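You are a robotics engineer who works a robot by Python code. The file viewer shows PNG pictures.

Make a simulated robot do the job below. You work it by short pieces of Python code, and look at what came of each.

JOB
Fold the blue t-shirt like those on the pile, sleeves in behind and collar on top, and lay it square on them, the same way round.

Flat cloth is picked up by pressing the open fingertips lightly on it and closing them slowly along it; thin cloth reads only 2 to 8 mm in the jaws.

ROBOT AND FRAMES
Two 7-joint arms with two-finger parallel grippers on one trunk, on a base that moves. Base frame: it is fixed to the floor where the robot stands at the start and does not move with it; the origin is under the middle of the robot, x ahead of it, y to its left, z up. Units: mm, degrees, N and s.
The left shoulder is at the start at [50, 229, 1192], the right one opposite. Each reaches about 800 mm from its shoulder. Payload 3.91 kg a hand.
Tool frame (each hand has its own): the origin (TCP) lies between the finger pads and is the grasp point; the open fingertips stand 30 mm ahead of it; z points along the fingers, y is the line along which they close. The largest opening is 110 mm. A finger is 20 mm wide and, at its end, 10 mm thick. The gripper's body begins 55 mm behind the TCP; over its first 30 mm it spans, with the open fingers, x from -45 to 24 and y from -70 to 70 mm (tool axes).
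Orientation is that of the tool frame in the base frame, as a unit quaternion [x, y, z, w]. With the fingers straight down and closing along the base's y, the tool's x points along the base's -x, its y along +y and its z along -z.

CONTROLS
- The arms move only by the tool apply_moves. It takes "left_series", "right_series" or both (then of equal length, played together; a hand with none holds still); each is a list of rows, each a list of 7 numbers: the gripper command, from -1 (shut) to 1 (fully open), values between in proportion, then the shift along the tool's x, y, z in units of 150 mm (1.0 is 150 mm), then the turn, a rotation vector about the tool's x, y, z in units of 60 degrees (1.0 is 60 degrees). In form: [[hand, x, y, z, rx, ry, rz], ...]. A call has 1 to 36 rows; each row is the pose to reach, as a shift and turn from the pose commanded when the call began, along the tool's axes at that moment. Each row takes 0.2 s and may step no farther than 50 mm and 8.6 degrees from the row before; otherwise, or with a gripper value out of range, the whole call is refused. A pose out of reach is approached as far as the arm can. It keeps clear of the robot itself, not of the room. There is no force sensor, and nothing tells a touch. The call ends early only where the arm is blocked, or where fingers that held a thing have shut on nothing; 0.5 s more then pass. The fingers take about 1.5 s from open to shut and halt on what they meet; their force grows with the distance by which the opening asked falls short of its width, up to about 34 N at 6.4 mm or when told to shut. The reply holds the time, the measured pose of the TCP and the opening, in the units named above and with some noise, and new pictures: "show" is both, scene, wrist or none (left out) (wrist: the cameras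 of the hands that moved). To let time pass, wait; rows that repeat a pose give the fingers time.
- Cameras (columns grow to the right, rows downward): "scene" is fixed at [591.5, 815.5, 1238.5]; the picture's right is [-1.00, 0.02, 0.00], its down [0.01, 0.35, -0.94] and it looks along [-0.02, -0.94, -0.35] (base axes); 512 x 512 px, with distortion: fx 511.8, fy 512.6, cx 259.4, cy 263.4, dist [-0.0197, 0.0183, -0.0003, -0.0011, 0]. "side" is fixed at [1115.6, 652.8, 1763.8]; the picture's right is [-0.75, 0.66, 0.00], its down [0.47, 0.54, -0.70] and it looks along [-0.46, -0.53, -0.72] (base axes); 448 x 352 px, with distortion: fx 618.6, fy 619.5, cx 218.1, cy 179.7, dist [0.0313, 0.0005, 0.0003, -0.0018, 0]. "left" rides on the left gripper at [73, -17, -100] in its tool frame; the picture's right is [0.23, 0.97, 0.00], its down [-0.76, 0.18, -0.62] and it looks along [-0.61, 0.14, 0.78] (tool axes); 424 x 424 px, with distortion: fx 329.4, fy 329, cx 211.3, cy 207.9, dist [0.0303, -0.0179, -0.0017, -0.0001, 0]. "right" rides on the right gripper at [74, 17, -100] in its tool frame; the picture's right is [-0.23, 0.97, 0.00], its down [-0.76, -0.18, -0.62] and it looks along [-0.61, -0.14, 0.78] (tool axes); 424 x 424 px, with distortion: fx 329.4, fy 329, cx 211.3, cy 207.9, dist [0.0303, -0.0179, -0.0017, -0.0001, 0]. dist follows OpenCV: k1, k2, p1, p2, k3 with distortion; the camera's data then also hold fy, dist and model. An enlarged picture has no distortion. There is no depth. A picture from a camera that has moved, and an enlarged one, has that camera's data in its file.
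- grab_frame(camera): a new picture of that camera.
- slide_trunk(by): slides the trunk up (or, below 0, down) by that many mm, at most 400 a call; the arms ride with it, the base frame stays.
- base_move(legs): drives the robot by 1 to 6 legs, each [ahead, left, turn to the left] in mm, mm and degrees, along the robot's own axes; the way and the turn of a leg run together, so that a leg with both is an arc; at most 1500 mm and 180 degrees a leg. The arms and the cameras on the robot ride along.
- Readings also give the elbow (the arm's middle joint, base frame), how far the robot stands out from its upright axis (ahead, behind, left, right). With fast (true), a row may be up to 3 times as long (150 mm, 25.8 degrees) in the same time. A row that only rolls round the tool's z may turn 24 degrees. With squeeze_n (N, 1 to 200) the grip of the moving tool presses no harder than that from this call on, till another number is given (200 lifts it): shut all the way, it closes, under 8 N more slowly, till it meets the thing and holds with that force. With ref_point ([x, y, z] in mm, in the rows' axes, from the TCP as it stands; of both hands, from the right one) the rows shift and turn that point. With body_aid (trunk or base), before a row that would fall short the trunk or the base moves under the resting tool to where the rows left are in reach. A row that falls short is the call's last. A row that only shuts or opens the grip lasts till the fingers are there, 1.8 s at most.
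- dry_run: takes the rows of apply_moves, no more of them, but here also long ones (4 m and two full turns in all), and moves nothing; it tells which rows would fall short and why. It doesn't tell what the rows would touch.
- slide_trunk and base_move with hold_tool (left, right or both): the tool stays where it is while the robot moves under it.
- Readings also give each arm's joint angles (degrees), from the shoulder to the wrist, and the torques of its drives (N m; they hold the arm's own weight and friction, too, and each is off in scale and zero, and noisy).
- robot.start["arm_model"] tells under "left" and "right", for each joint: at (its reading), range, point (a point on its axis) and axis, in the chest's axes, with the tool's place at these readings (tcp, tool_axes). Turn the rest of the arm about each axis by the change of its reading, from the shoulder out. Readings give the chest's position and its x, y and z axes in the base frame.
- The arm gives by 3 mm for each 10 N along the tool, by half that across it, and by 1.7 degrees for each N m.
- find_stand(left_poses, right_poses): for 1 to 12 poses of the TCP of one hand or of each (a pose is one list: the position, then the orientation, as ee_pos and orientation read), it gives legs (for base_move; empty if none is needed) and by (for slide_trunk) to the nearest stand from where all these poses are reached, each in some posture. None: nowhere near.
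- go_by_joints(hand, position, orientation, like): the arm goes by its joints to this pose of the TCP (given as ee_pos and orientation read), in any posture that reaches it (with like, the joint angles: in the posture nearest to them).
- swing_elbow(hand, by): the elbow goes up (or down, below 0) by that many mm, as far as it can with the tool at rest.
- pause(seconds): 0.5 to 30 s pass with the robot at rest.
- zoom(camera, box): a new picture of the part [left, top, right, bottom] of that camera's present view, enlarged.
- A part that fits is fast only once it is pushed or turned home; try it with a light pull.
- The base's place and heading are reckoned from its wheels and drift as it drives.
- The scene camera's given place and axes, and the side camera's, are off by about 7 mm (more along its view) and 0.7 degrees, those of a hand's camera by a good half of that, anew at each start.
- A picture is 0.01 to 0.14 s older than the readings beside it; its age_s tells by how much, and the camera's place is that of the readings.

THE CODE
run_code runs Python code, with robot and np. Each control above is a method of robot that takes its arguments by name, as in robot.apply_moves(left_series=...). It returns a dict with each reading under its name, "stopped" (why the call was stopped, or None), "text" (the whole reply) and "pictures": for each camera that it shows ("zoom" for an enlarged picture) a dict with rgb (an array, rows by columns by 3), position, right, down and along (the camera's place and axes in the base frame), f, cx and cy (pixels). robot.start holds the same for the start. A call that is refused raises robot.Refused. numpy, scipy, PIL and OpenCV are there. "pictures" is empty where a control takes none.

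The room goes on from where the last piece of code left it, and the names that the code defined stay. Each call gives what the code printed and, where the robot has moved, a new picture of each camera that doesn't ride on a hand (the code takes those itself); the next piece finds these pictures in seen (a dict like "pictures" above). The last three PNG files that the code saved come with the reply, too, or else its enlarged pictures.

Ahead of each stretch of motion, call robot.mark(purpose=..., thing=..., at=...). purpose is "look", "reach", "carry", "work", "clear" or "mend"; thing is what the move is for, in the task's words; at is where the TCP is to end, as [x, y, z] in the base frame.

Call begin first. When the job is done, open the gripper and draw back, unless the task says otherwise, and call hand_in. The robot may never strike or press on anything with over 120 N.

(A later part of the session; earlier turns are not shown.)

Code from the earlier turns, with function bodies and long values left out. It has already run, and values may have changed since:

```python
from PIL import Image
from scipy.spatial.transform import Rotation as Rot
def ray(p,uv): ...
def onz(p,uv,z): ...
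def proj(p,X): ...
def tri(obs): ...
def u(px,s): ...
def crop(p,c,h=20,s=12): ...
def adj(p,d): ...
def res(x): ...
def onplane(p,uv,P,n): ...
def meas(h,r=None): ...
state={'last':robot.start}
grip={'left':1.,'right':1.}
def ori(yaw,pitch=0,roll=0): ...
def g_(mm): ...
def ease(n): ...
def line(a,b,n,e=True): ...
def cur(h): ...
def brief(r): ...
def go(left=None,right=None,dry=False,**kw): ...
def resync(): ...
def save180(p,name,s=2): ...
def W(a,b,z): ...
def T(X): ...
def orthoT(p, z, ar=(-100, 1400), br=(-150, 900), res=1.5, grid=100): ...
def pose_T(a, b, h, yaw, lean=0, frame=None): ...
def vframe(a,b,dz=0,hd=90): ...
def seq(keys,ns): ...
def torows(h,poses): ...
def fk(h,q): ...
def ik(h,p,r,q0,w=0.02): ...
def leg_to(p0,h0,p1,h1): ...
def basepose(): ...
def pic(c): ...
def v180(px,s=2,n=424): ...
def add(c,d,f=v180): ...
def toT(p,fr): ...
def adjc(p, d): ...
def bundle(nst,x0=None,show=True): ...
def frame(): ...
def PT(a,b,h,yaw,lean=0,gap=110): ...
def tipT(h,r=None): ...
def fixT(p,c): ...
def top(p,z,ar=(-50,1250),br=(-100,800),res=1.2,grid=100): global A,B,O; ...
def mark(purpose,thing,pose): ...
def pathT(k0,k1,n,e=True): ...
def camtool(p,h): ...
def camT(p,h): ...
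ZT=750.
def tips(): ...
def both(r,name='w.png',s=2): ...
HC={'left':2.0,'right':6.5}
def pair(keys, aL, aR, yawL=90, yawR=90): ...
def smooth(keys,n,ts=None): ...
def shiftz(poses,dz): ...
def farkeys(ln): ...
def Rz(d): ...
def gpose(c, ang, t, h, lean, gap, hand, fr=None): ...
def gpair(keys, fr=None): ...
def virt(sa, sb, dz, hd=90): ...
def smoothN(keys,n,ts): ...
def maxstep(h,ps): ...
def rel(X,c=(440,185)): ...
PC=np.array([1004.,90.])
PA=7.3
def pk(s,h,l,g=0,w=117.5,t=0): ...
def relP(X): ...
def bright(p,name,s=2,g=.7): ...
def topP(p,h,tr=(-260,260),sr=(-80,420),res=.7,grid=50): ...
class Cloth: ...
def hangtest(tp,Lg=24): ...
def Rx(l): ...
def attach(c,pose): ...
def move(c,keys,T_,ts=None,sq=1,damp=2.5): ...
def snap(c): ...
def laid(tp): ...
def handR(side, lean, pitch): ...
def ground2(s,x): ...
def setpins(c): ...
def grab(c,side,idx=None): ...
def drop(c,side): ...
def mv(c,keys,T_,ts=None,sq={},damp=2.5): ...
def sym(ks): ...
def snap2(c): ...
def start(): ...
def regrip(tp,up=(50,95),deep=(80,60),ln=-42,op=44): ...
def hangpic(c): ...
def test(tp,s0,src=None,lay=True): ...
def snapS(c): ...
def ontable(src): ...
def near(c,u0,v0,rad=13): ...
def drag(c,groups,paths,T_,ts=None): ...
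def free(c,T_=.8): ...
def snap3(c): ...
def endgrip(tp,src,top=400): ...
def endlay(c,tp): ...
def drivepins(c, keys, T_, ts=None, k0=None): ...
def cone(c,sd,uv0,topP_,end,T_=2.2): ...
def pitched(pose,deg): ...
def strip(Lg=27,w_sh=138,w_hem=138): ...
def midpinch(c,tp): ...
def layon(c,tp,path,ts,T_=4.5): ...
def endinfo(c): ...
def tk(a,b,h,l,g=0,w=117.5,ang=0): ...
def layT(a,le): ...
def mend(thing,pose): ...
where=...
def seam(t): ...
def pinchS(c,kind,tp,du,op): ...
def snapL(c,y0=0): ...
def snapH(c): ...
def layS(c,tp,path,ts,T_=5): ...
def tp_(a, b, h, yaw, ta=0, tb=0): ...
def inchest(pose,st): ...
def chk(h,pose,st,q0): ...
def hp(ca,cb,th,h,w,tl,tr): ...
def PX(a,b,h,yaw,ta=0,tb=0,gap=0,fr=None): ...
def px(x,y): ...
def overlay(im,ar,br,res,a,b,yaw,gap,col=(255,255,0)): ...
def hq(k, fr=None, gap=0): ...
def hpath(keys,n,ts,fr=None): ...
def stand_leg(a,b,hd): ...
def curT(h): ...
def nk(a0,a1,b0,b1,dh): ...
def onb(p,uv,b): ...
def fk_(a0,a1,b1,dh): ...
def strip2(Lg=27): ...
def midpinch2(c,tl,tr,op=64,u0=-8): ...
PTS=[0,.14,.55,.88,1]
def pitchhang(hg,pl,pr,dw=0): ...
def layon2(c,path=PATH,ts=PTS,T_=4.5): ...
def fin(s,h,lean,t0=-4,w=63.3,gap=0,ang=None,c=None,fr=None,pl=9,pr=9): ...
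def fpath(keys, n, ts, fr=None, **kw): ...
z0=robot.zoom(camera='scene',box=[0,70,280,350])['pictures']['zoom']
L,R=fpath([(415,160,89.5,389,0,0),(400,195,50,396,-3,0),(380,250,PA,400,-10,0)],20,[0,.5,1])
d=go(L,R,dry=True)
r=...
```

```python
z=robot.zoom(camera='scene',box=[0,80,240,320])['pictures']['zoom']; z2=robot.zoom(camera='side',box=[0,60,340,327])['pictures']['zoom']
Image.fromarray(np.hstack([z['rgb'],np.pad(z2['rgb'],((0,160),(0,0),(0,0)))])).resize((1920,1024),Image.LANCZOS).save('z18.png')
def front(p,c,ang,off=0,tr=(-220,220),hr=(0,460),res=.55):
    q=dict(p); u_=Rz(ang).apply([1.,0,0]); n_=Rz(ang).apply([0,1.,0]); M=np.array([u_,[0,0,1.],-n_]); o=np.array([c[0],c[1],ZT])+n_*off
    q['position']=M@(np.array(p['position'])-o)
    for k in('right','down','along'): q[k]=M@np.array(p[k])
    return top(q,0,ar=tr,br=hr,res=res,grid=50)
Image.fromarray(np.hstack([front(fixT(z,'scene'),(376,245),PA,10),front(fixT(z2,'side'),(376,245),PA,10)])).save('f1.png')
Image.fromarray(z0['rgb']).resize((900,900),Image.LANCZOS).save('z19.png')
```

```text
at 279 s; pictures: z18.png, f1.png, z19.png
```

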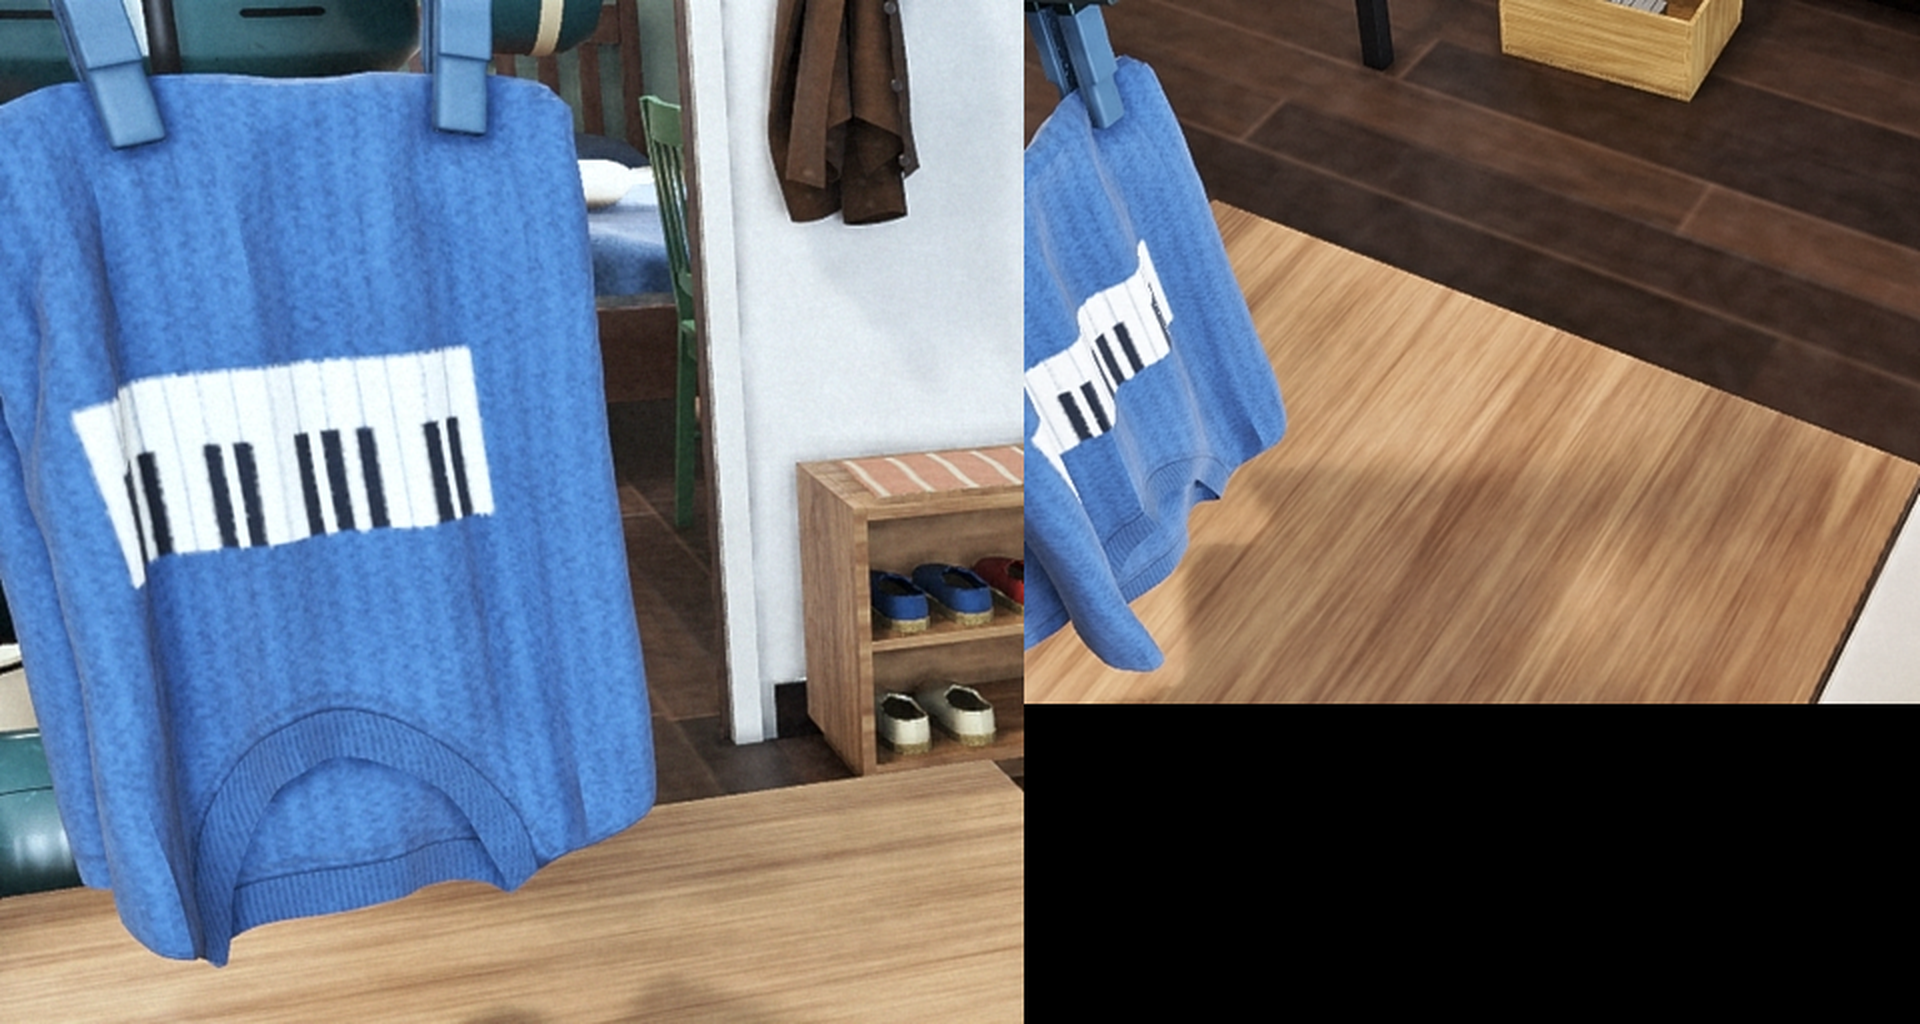

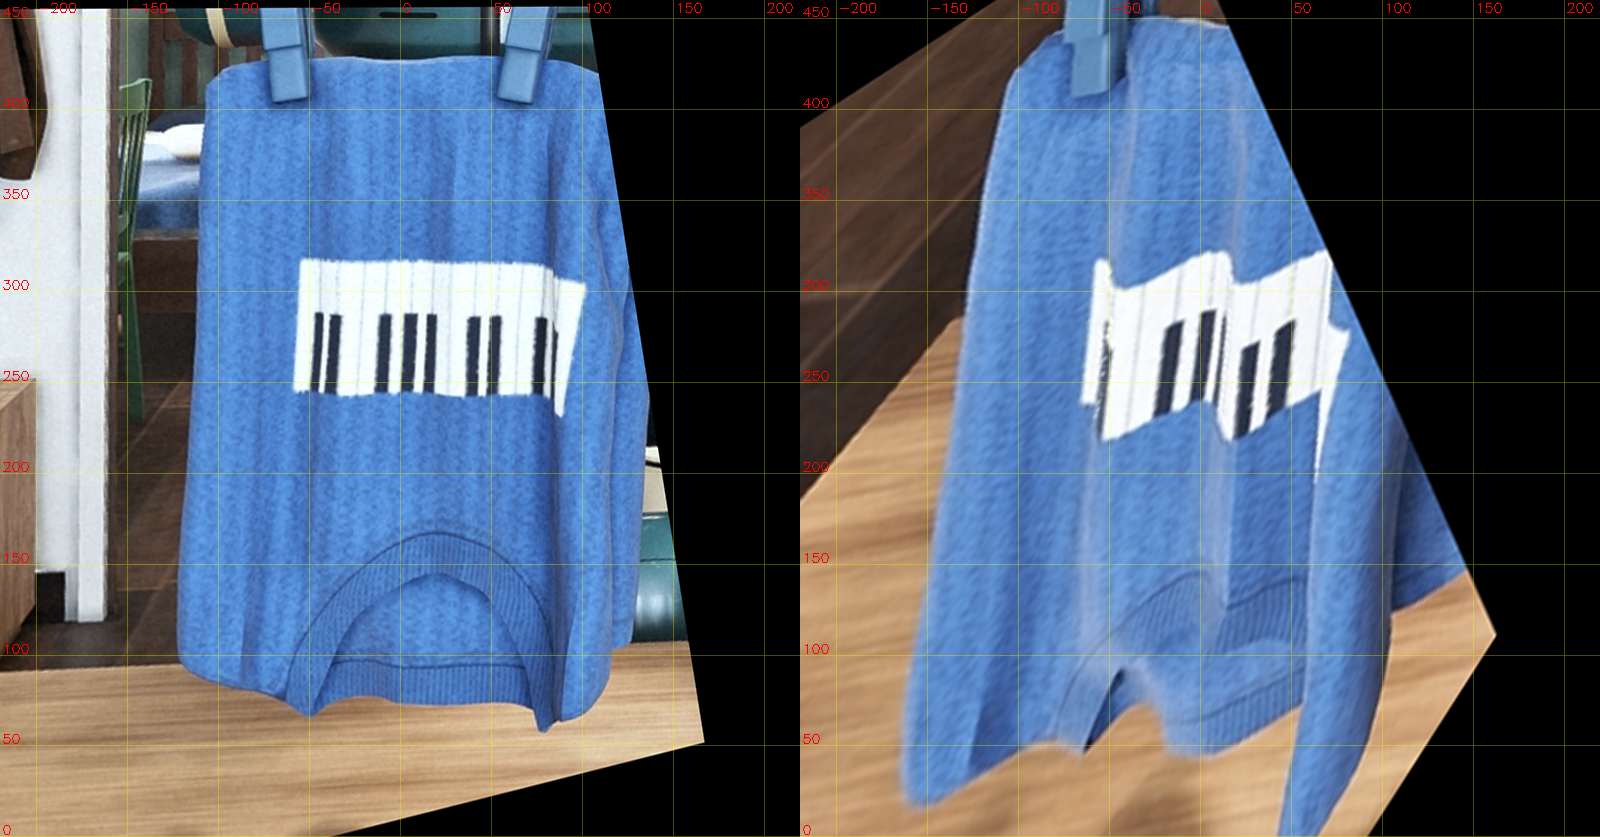

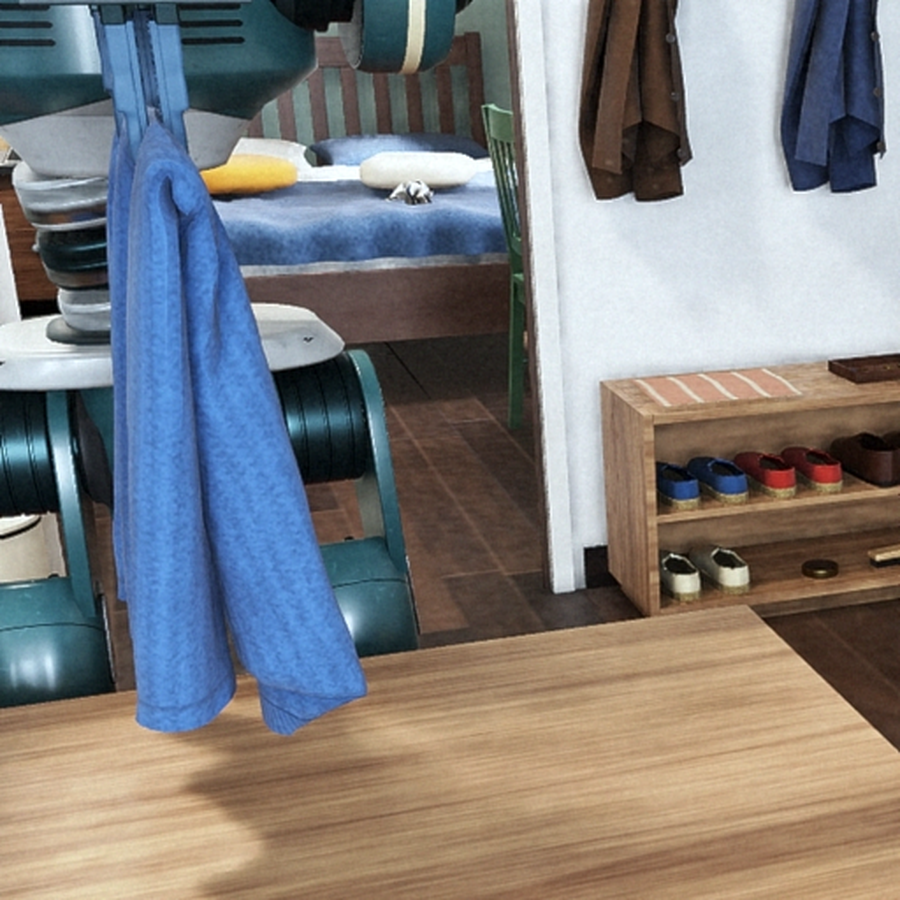

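```python
lg=stand_leg(945,-278,90); print(lg)
mark('carry','blue t-shirt',fin(0,400,-10,t0=0,c=(908,240))[0])
r=robot.base_move(legs=[lg]); state['last']=r; resync(); brief(r); where(); tips(); print([l for l in r['text'].split('\n') if l.split(':')[0] not in r])
P={c:pic(c) for c in ['left','right']}; both(P,'w31.png',2)
Image.fromarray(np.hstack([topP(camT(P[h],h),22,res=.6) for h in('left','right')])).save('t18.png')
```

```text
[-12.74303108525778, -528.2278902261545, -0.6385014651325349]
t 284.1 stopped None base [1639.8, -380.2, 110.6] chest [1642.8, -381.8, 1252.8]
  left [1368.8, 55.2, 1181.0] cmd [1368.8   55.2 1181. ] gap 6.4 elbow [1176.0, -222.9, 1316.1] q [103.3, 32.8, -87.6, 93.7, -83.9, 86.4, -22.5] tau [13.79, 0.37, 7.93, -0.53, -0.2, -0.24, -0.02]
  right [1489.5, 117.9, 1186.7] cmd [1489.5  117.9 1186.7] gap 6.2 elbow [1822.8, 46.2, 1331.9] q [105.4, 20.7, -90.6, 82.1, -79.4, 83.8, 144.5] tau [15.77, 1.36, 7.3, -1.37, -0.1, -0.3, 0.22]
robot in table frame [ 956. -277.    0.] 89.9
tips [859.8 232.1 401.8] [985.4 247.2 407.5]
[]
at 285 s; pictures: scene, side, w31.png, t18.png
```

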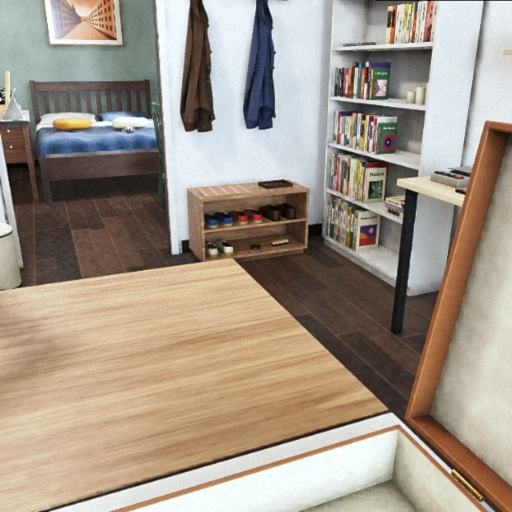

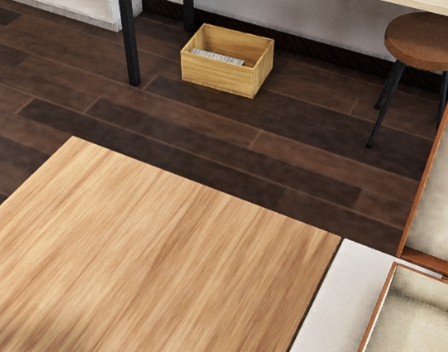

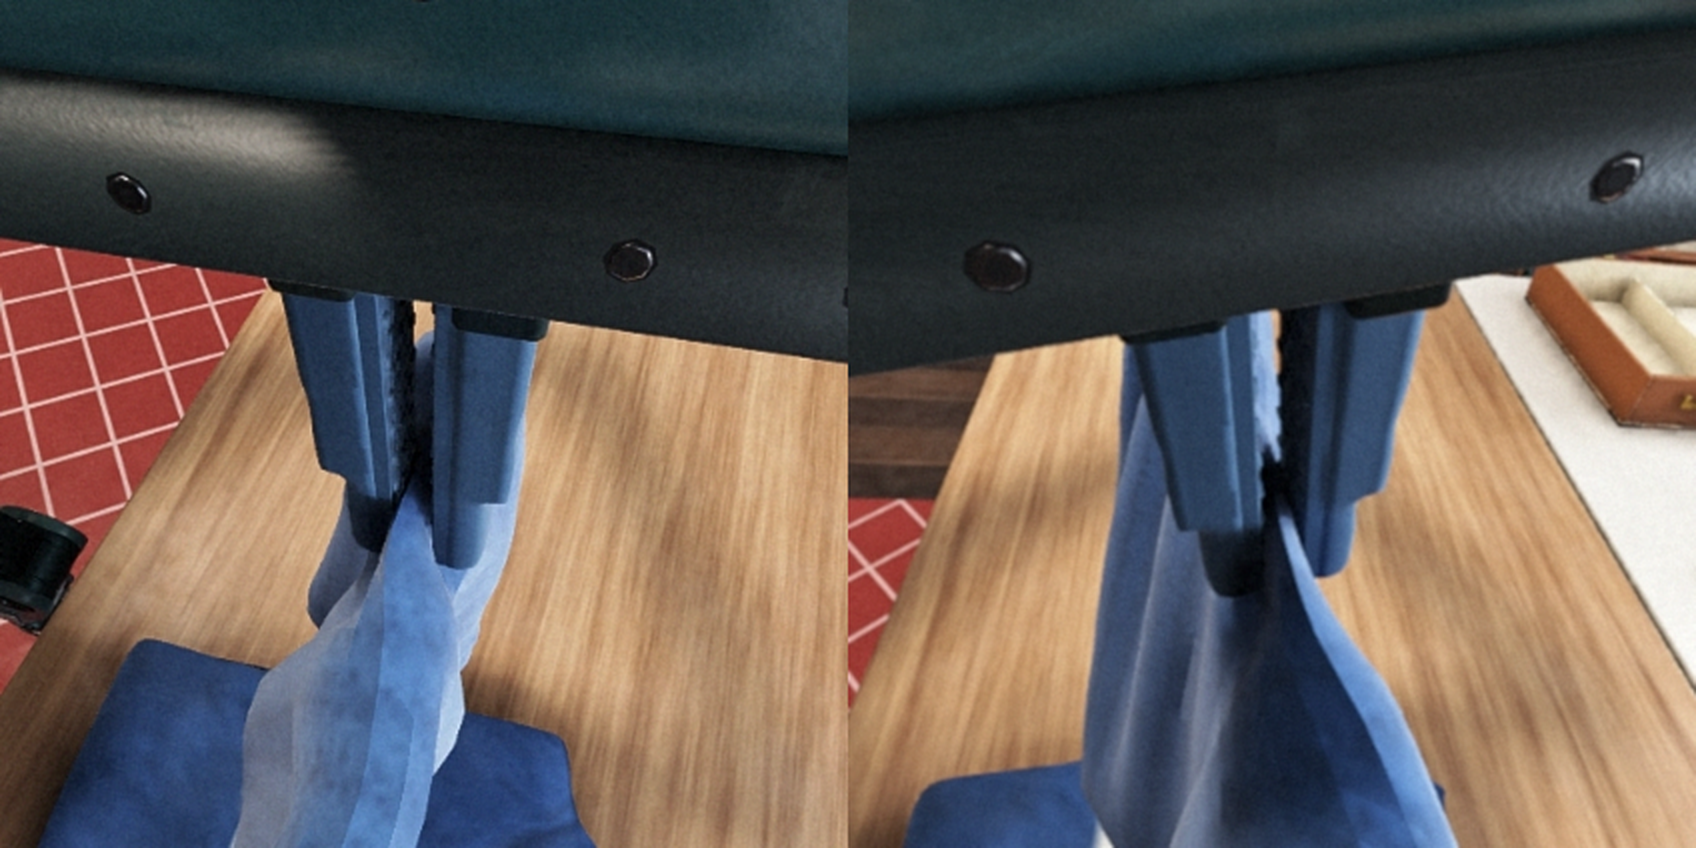

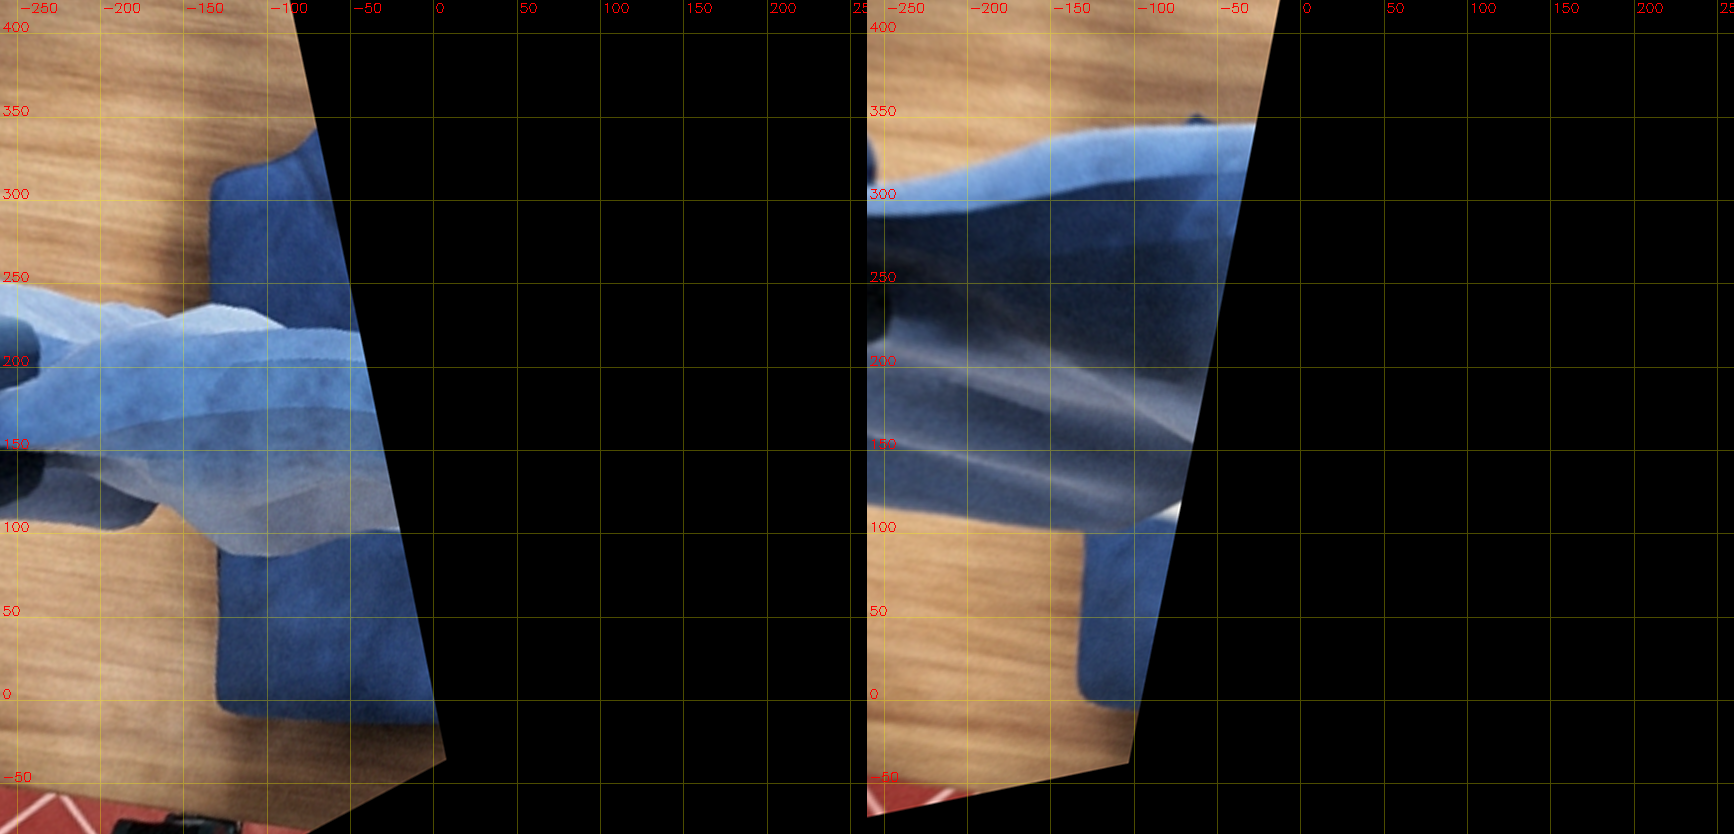

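```python
PC0,PA0=PC.copy(),PA
PC=PC0+Rz(PA0).apply([9,-6,0])[:2]; PA=PA0+0.3; print(PC,PA)
def tos(a,b): return Rz(-PA).apply([a-PC[0],b-PC[1],0])[:2]
mid=(curT('left')[:2]+curT('right')[:2])/2; t_,s_=tos(*mid); print(t_,s_)
def ppath(keys,n,ts):
    # keys: s,h,lean,t0,w,gap
    o=[fin(k[0],k[1],k[2],t0=k[3],w=k[4],gap=k[5]) for k in smoothN(keys,n,ts)]; return [p[0] for p in o],[p[1] for p in o]
T0=-9
L1,R1=ppath([(s_,400,-10,t_,63.3,0),(300,404,-27,-28,65.5,0),(396,400,-40,T0,67,0)],15,[0,.55,1])
KP=[(396,400,-40,T0,67,0),(370,348,-35,T0,67,0),(202,192,-32,T0,67,0),(62,78,-30,T0,67,0),(18,52,-30,T0,67,0)]
L2,R2=ppath(KP,25,PTS); print(maxstep('left',L1+L2),maxstep('right',R1+R2))
d=go((L1+L2)[1::2],(R1+R2)[1::2],dry=True)
if 'every row is in reach' in d['text']:
    mark('carry','blue t-shirt',L2[-1]); r=go(L1,R1,show='wrist'); tips(); both(r,'w32.png',2)
```

```text
[1013.68943763   85.19221482] 7.6
-69.8630100499574 165.1263712869482
(np.float64(30.8), np.float64(2.6)) (np.float64(30.8), np.float64(2.6))
every row is in reach
t 288.9 stopped None base [1639.7, -380.3, 110.6] chest [1642.3, -382.0, 1252.7]
  left [1316.4, 272.5, 1173.9] cmd [1317.   272.6 1174.7] gap 6.2 elbow [1276.1, -138.9, 1293.1] q [97.7, 8.8, -92.6, 47.1, -107.2, 60.0, -41.9] tau [17.43, 0.72, 6.06, -0.34, -0.54, -0.71, 0.13]
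  right [1442.8, 340.4, 1178.7] cmd [1443.3  340.5 1179.2] gap 6.2 elbow [1737.0, 37.1, 1288.9] q [96.6, 5.2, -89.0, 33.0, -92.8, 55.9, 108.6] tau [19.73, 1.3, 4.5, 0.09, -0.28, -0.83, 0.2]
[]
tips [885.3 467.8 401.3] [1018.2  485.4  406. ]
at 289 s; pictures: scene, side, w32.png
```

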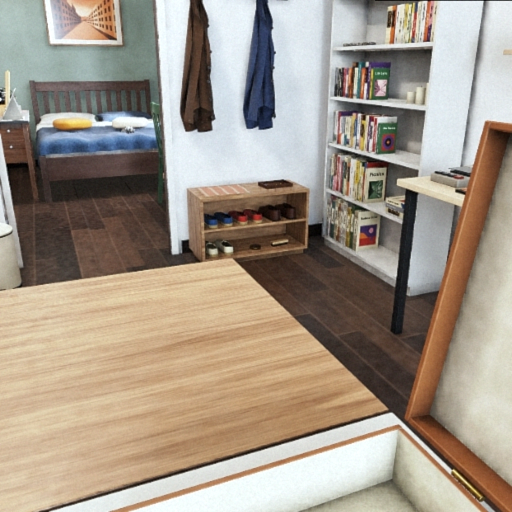

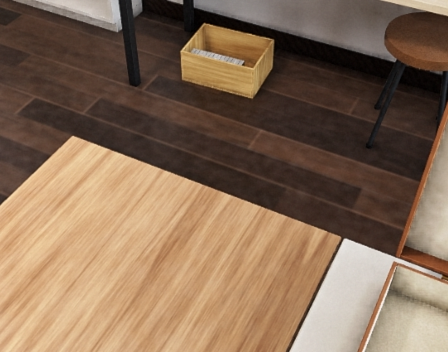

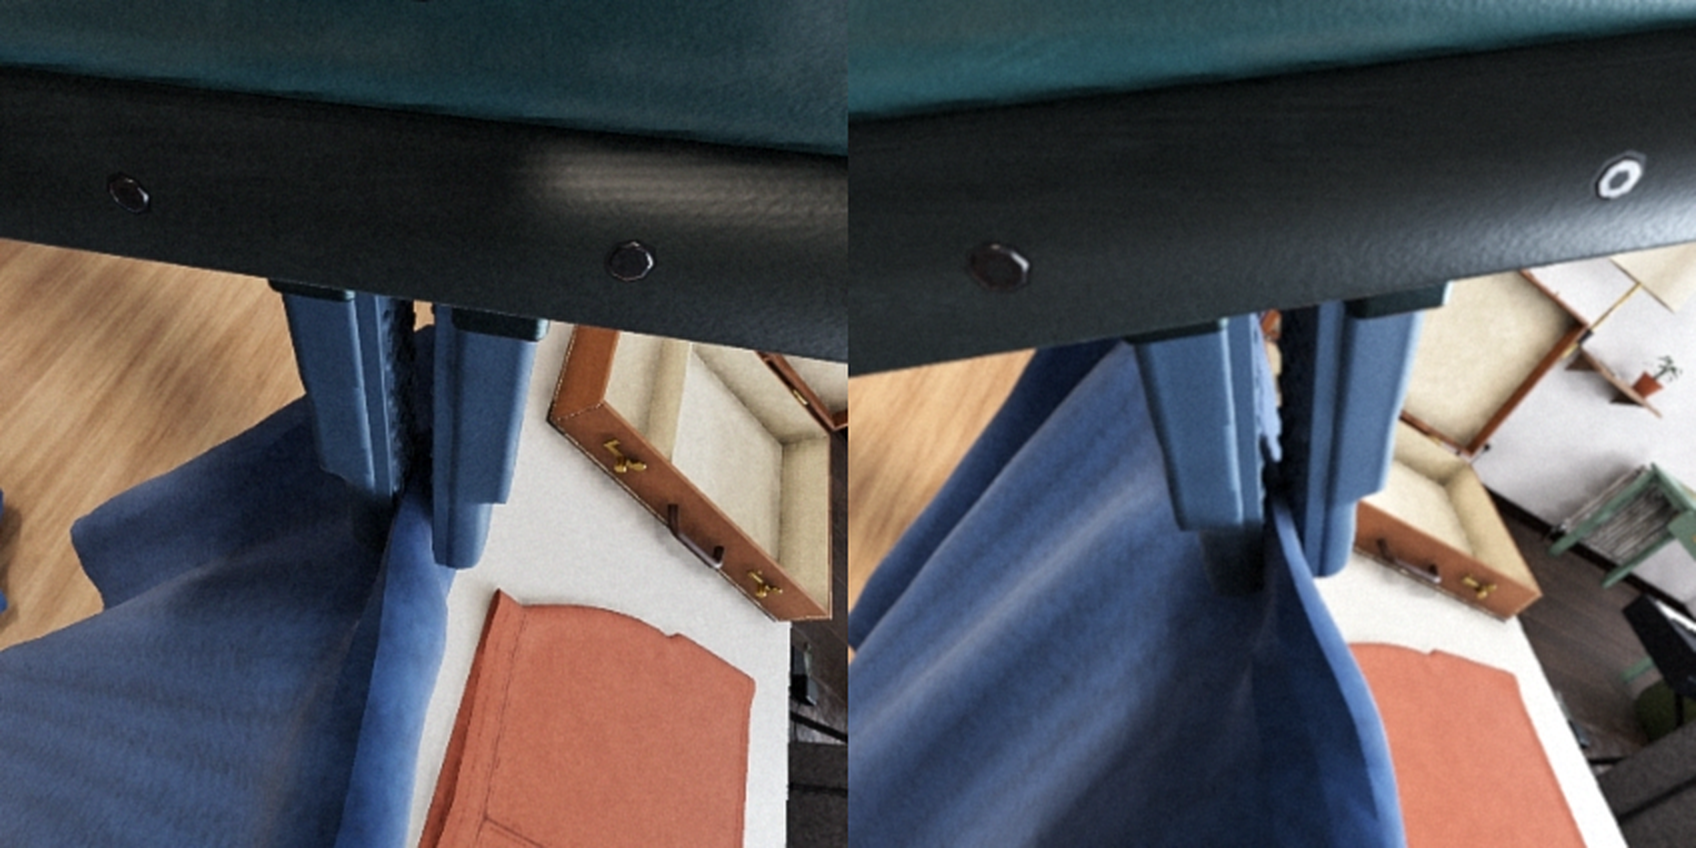

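```python
L2,R2=ppath(KP[:4]+[(42,66,-30,T0,67,0)],24,[0,.14,.57,.94,1]); print(maxstep('left',L2),maxstep('right',R2)); d=go(L2,R2,dry=True)
if 'every row is in reach' in d['text']:
    mark('carry','blue t-shirt',fin(18,52,-30,t0=T0,w=67)[0]); r=go(L2,R2,show='wrist'); tips()
    P={c:pic(c) for c in ['left','right']}; both(P,'w33.png',2)
    Image.fromarray(np.hstack([topP(camT(P[h],h),50,res=.6) for h in('left','right')])).save('t19.png')
```

```text
(np.float64(30.4), np.float64(1.3)) (np.float64(30.4), np.float64(1.3))
every row is in reach
t 296.3 stopped None base [1639.7, -380.3, 110.6] chest [1642.3, -382.0, 1252.5]
  left [1481.6, -35.0, 843.2] cmd [1482.6  -35.5  843.7] gap 6.2 elbow [1232.0, -195.9, 1124.9] q [66.3, 20.0, -115.0, 108.9, -157.0, 72.3, 26.9] tau [10.44, -0.3, 6.16, 3.58, -0.5, 0.12, 0.03]
  right [1608.2, 32.6, 848.5] cmd [1608.9   32.4  848.2] gap 6.2 elbow [1973.9, -46.0, 1066.0] q [37.1, 43.7, -78.1, 114.8, -159.5, 61.6, 158.1] tau [8.21, 2.55, 4.96, 3.97, -0.38, -0.4, 0.21]
[]
tips [931.9 117.5  67.5] [1065.1  134.9   72.8]
at 297 s; pictures: scene, side, w33.png, t19.png
```

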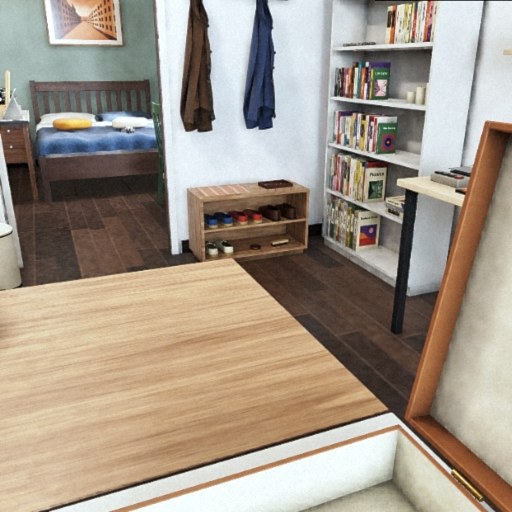

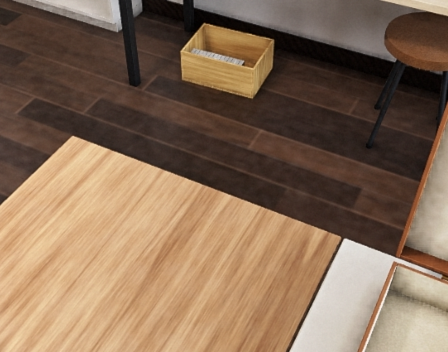

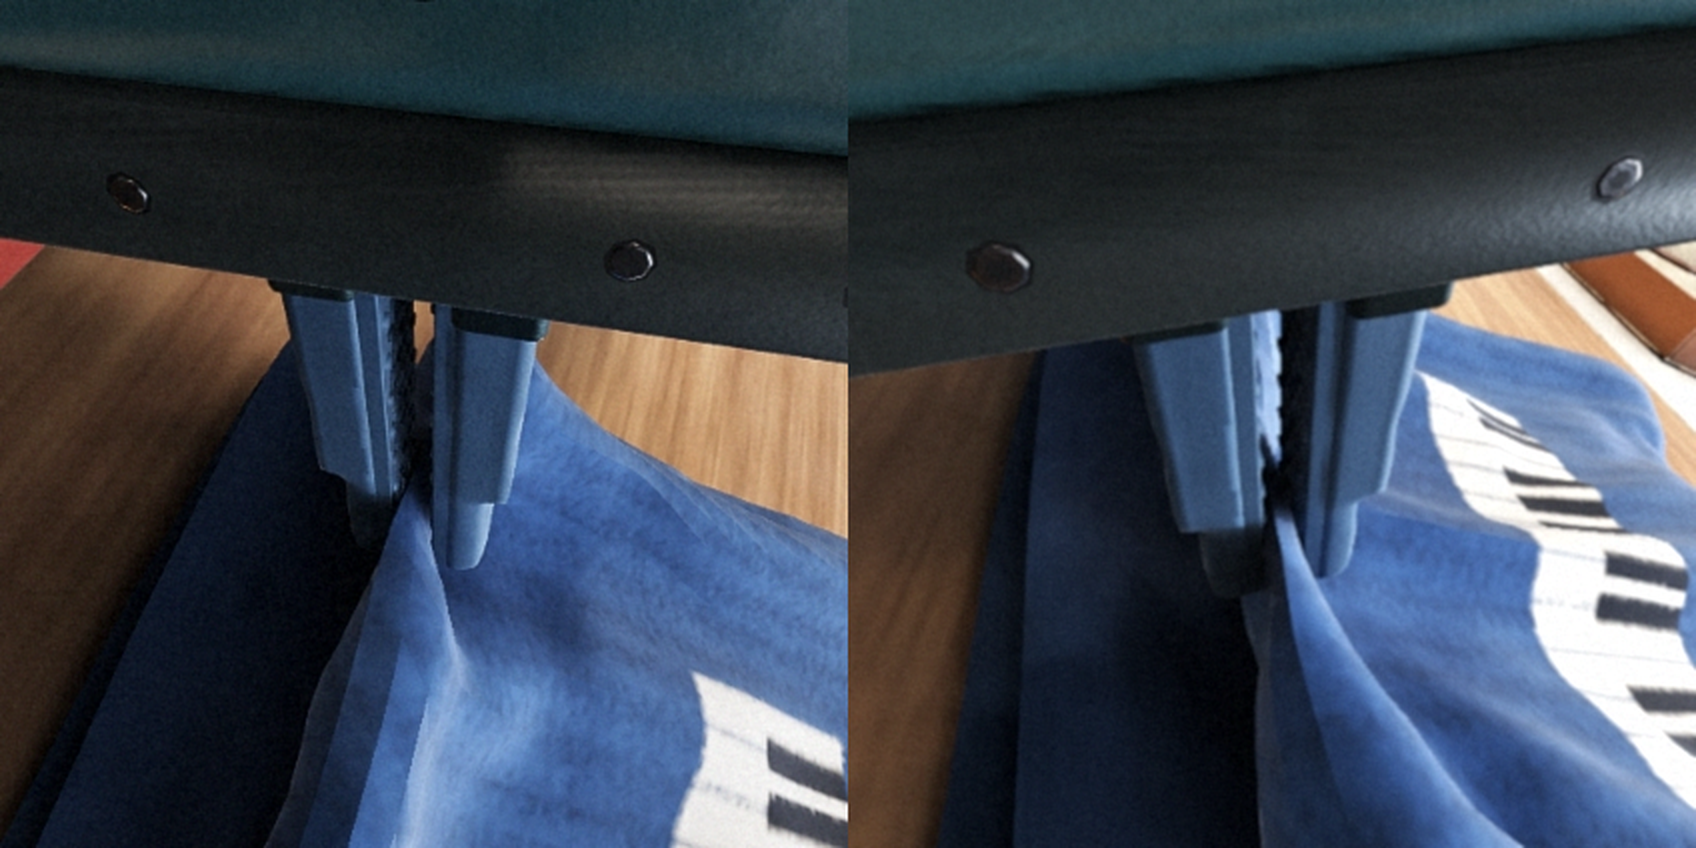

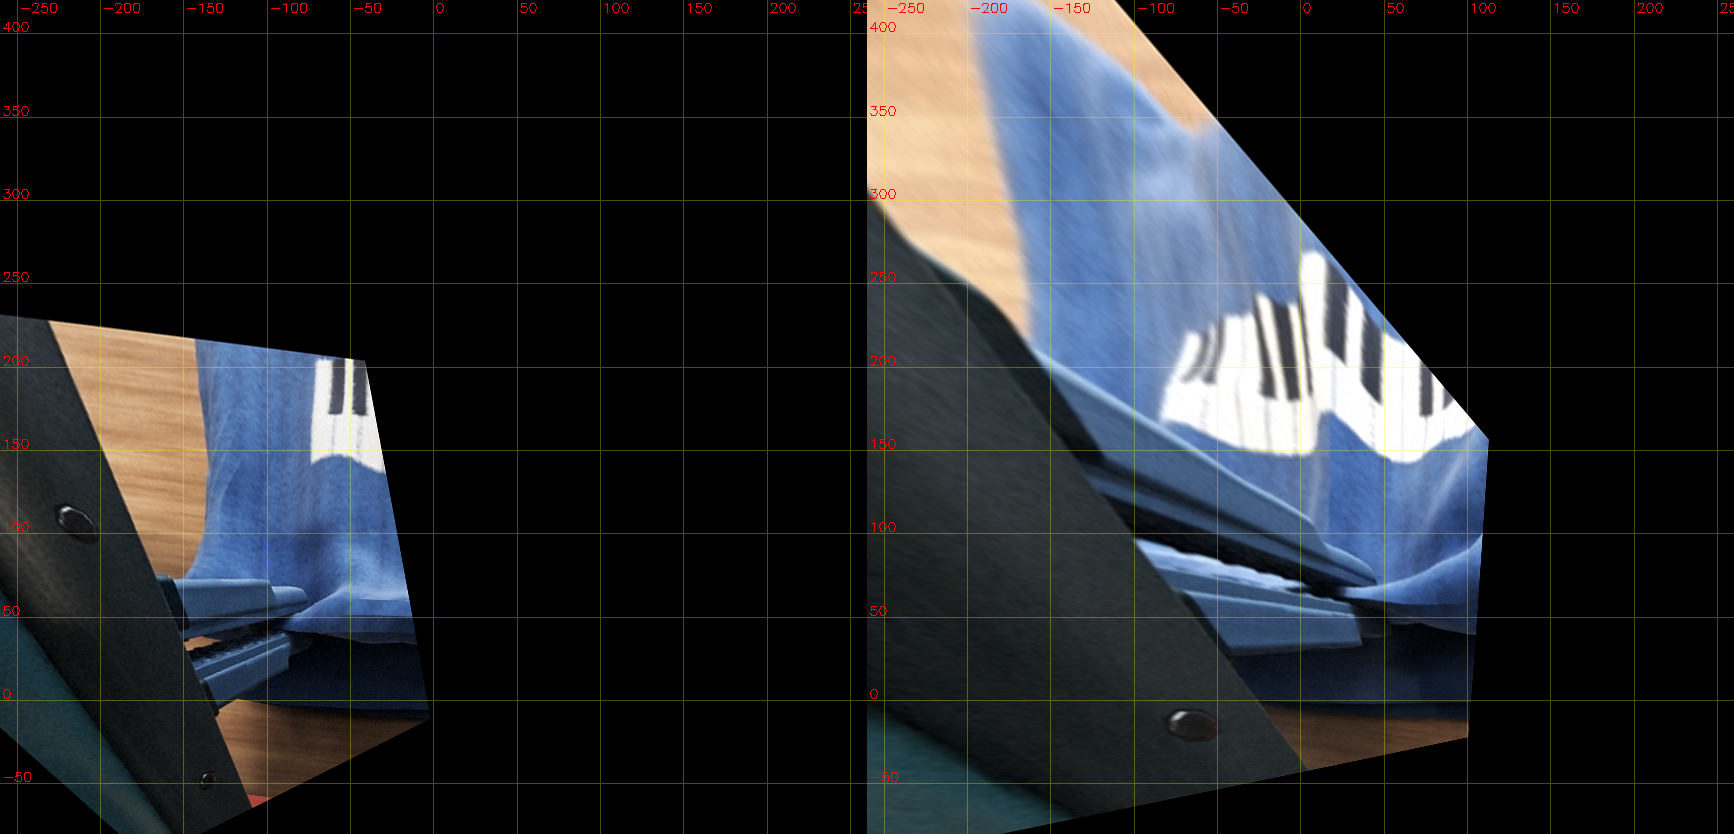

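```python
pl,pr=camT(P['left'],'left'),camT(P['right'],'right')
def ts_(X): return np.r_[tos(X[0],X[1]),X[2]-ZT].round()
print('cams',ts_(pl['position']),ts_(pr['position']))
for nm,a_,b_ in[('piano corner',(694,671),(1421,373)),('key1',(767,739),(1478,408)),('key2',(768,795),(1486,424))]:
    X,e=tri([(pl,px(*a_)),(pr,px(*b_))]); print(nm,ts_(X),e)
for z_ in(25,33): print(z_,'pile top edge',ts_(onz(pl,px(40,840),ZT+z_)),ts_(onz(pl,px(200,495),ZT+z_)),ts_(onz(pr,px(1015,840),ZT+z_)),ts_(onz(pr,px(1042,360),ZT+z_)))
for z_ in(8,14): print(z_,'pile low edge',ts_(onz(pl,px(0,830),ZT+z_)),ts_(onz(pr,px(940,840),ZT+z_)))
for z_ in(55,65,75): print(z_,'left edge',ts_(onz(pl,px(600,440),ZT+z_)),ts_(onz(pl,px(840,535),ZT+z_)),'shoulder',ts_(onz(pr,px(1640,385),ZT+z_)))
zl=robot.zoom(camera='left',box=[0,0,300,300])['pictures']['zoom']; zr=robot.zoom(camera='right',box=[0,60,240,300])['pictures']['zoom']
im=np.hstack([zl['rgb'][::-1,::-1],zr['rgb'][::-1,::-1]]); Image.fromarray((255*(im/255.)**.65).astype(np.uint8)).resize((im.shape[1]*2,im.shape[0]*2),Image.LANCZOS).save('z20.png')
```

```text
cams [-23. -11. 198.] [140. -25. 161.]
piano corner [-73. 152.  51.] [8.0, 8.0]
key1 [-63. 184.  48.] [7.0, 7.0]
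key2 [-47. 179.  51.] [5.8, 5.8]
25 pile top edge [-1. -4. 25.] [-78.  -3.  25.] [92.  5. 25.] [-55.   5.  25.]
33 pile top edge [-2. -5. 33.] [-76.  -3.  33.] [95.  3. 33.] [-44.   3.  33.]
8 pile low edge [  1. -12.   8.] [85. -6.  8.]
14 pile low edge [  0. -12.  14.] [87. -6. 14.]
55 left edge [-129.   98.   55.] [-139.  205.   55.] shoulder [-159.  403.   55.]
65 left edge [-122.   90.   65.] [-131.  190.   65.] shoulder [-131.  362.   65.]
75 left edge [-114.   82.   75.] [-123.  175.   75.] shoulder [-103.  322.   75.]
at 297 s; pictures: z20.png
```

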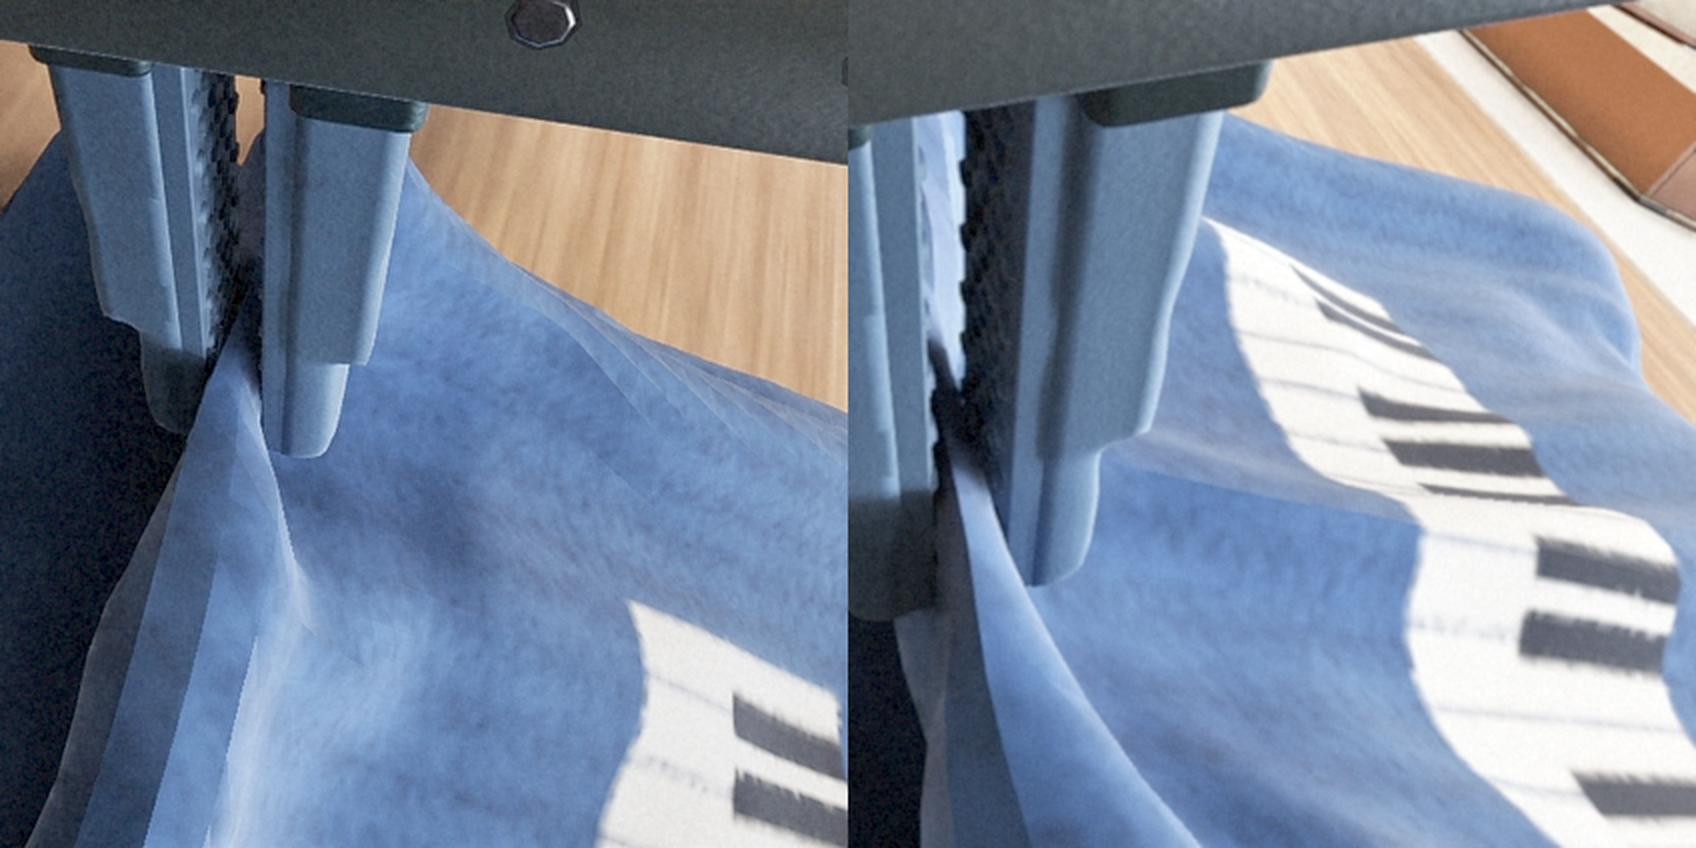

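```python
T0=-11
L3,R3=ppath([(42,66,-30,-9,67,0),(18,54,-30,T0,67,0)],4,[0,1])
for s,h_,g in[(17.5,54.5,16),(16.5,56,26),(14,59,30)]:
    a_=fin(s,h_,-30,t0=T0,w=67,gap=g); L3.append(a_[0]); R3.append(a_[1])
L4,R4=ppath([(14,59,-30,T0,67,30),(-12,104,-28,T0,69,34)],4,[0,1])
def pt(t,s): return PC+Rz(PA).apply([t,s,0])[:2]
L3+=L4;R3+=R4
print(maxstep('left',L3),maxstep('right',R3)); d=go(L3,R3,dry=True)
if 'every row is in reach' in d['text']:
    mark('carry','blue t-shirt',L3[3]); r=go(L3[:4],R3[:4]); tips()
    L5=L3[4:]+line(L3[-1],PX(*pt(-150,0),250,90+PA,-4,-8,100),12); R5=R3[4:]+line(R3[-1],PX(*pt(125,165),310,90+PA,0,0,110),12)
    print(maxstep('left',L5),maxstep('right',R5)); d=go(L5,R5,dry=True)
    if 'every row is in reach' in d['text']:
        mark('clear','blue t-shirt',R5[-1]); r=go(L5,R5,show='wrist'); tips()
        P={c:pic(c) for c in ['left','right']}; both(P,'w34.png',2)
        Image.fromarray(np.hstack([topP(camT(P[h],h),50,res=.6) for h in('left','right')])).save('t20.png')
```

```text
(np.float64(15.9), np.float64(0.6)) (np.float64(15.9), np.float64(0.6))
every row is in reach
t 297.8 stopped None base [1639.7, -380.3, 110.6] chest [1642.4, -382.0, 1252.7]
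  left [1491.6, -57.7, 831.9] cmd [1492.2  -57.5  831.7] gap 6.2 elbow [1237.1, -200.1, 1111.9] q [63.5, 19.3, -116.5, 110.3, -160.5, 74.8, 29.8] tau [8.99, -0.69, 5.59, 3.42, -0.45, -0.1, 0.1]
  right [1618.2, 10.8, 836.5] cmd [1618.5   10.3  836.2] gap 6.2 elbow [1982.0, -50.9, 1066.1] q [36.0, 45.1, -81.8, 116.7, -163.9, 60.8, 162.4] tau [7.84, 3.28, 4.06, 3.96, -0.1, -0.36, 0.17]
[]
tips [933.2  92.8  56.2] [1066.7  111.    60.8]
(np.float64(17.6), np.float64(2.3)) (np.float64(30.8), np.float64(3.2))
every row is in reach
t 307.2 stopped None base [1639.7, -380.3, 110.6] chest [1642.3, -382.2, 1253.0]
  left [1433.5, -97.4, 1030.1] cmd [1434.   -96.9 1029.6] gap 99.8 elbow [1152.9, -243.0, 1235.0] q [86.2, 39.0, -94.0, 130.5, -104.6, 83.1, 9.8] tau [9.81, 0.73, 6.81, 1.05, -0.29, -0.09, 0.11]
  right [1597.4, 182.5, 1090.8] cmd [1598.6  183.3 1090. ] gap 109.6 elbow [1860.1, 54.0, 1216.0] q [81.1, 28.1, -70.4, 77.6, -101.2, 103.4, 129.1] tau [15.91, 1.47, 6.8, 1.36, -0.1, 0.01, 0.2]
[]
tips [864.5  65.  250.5] [1114.4  264.8  310.8]
at 307 s; pictures: scene, side, w34.png, t20.png
```

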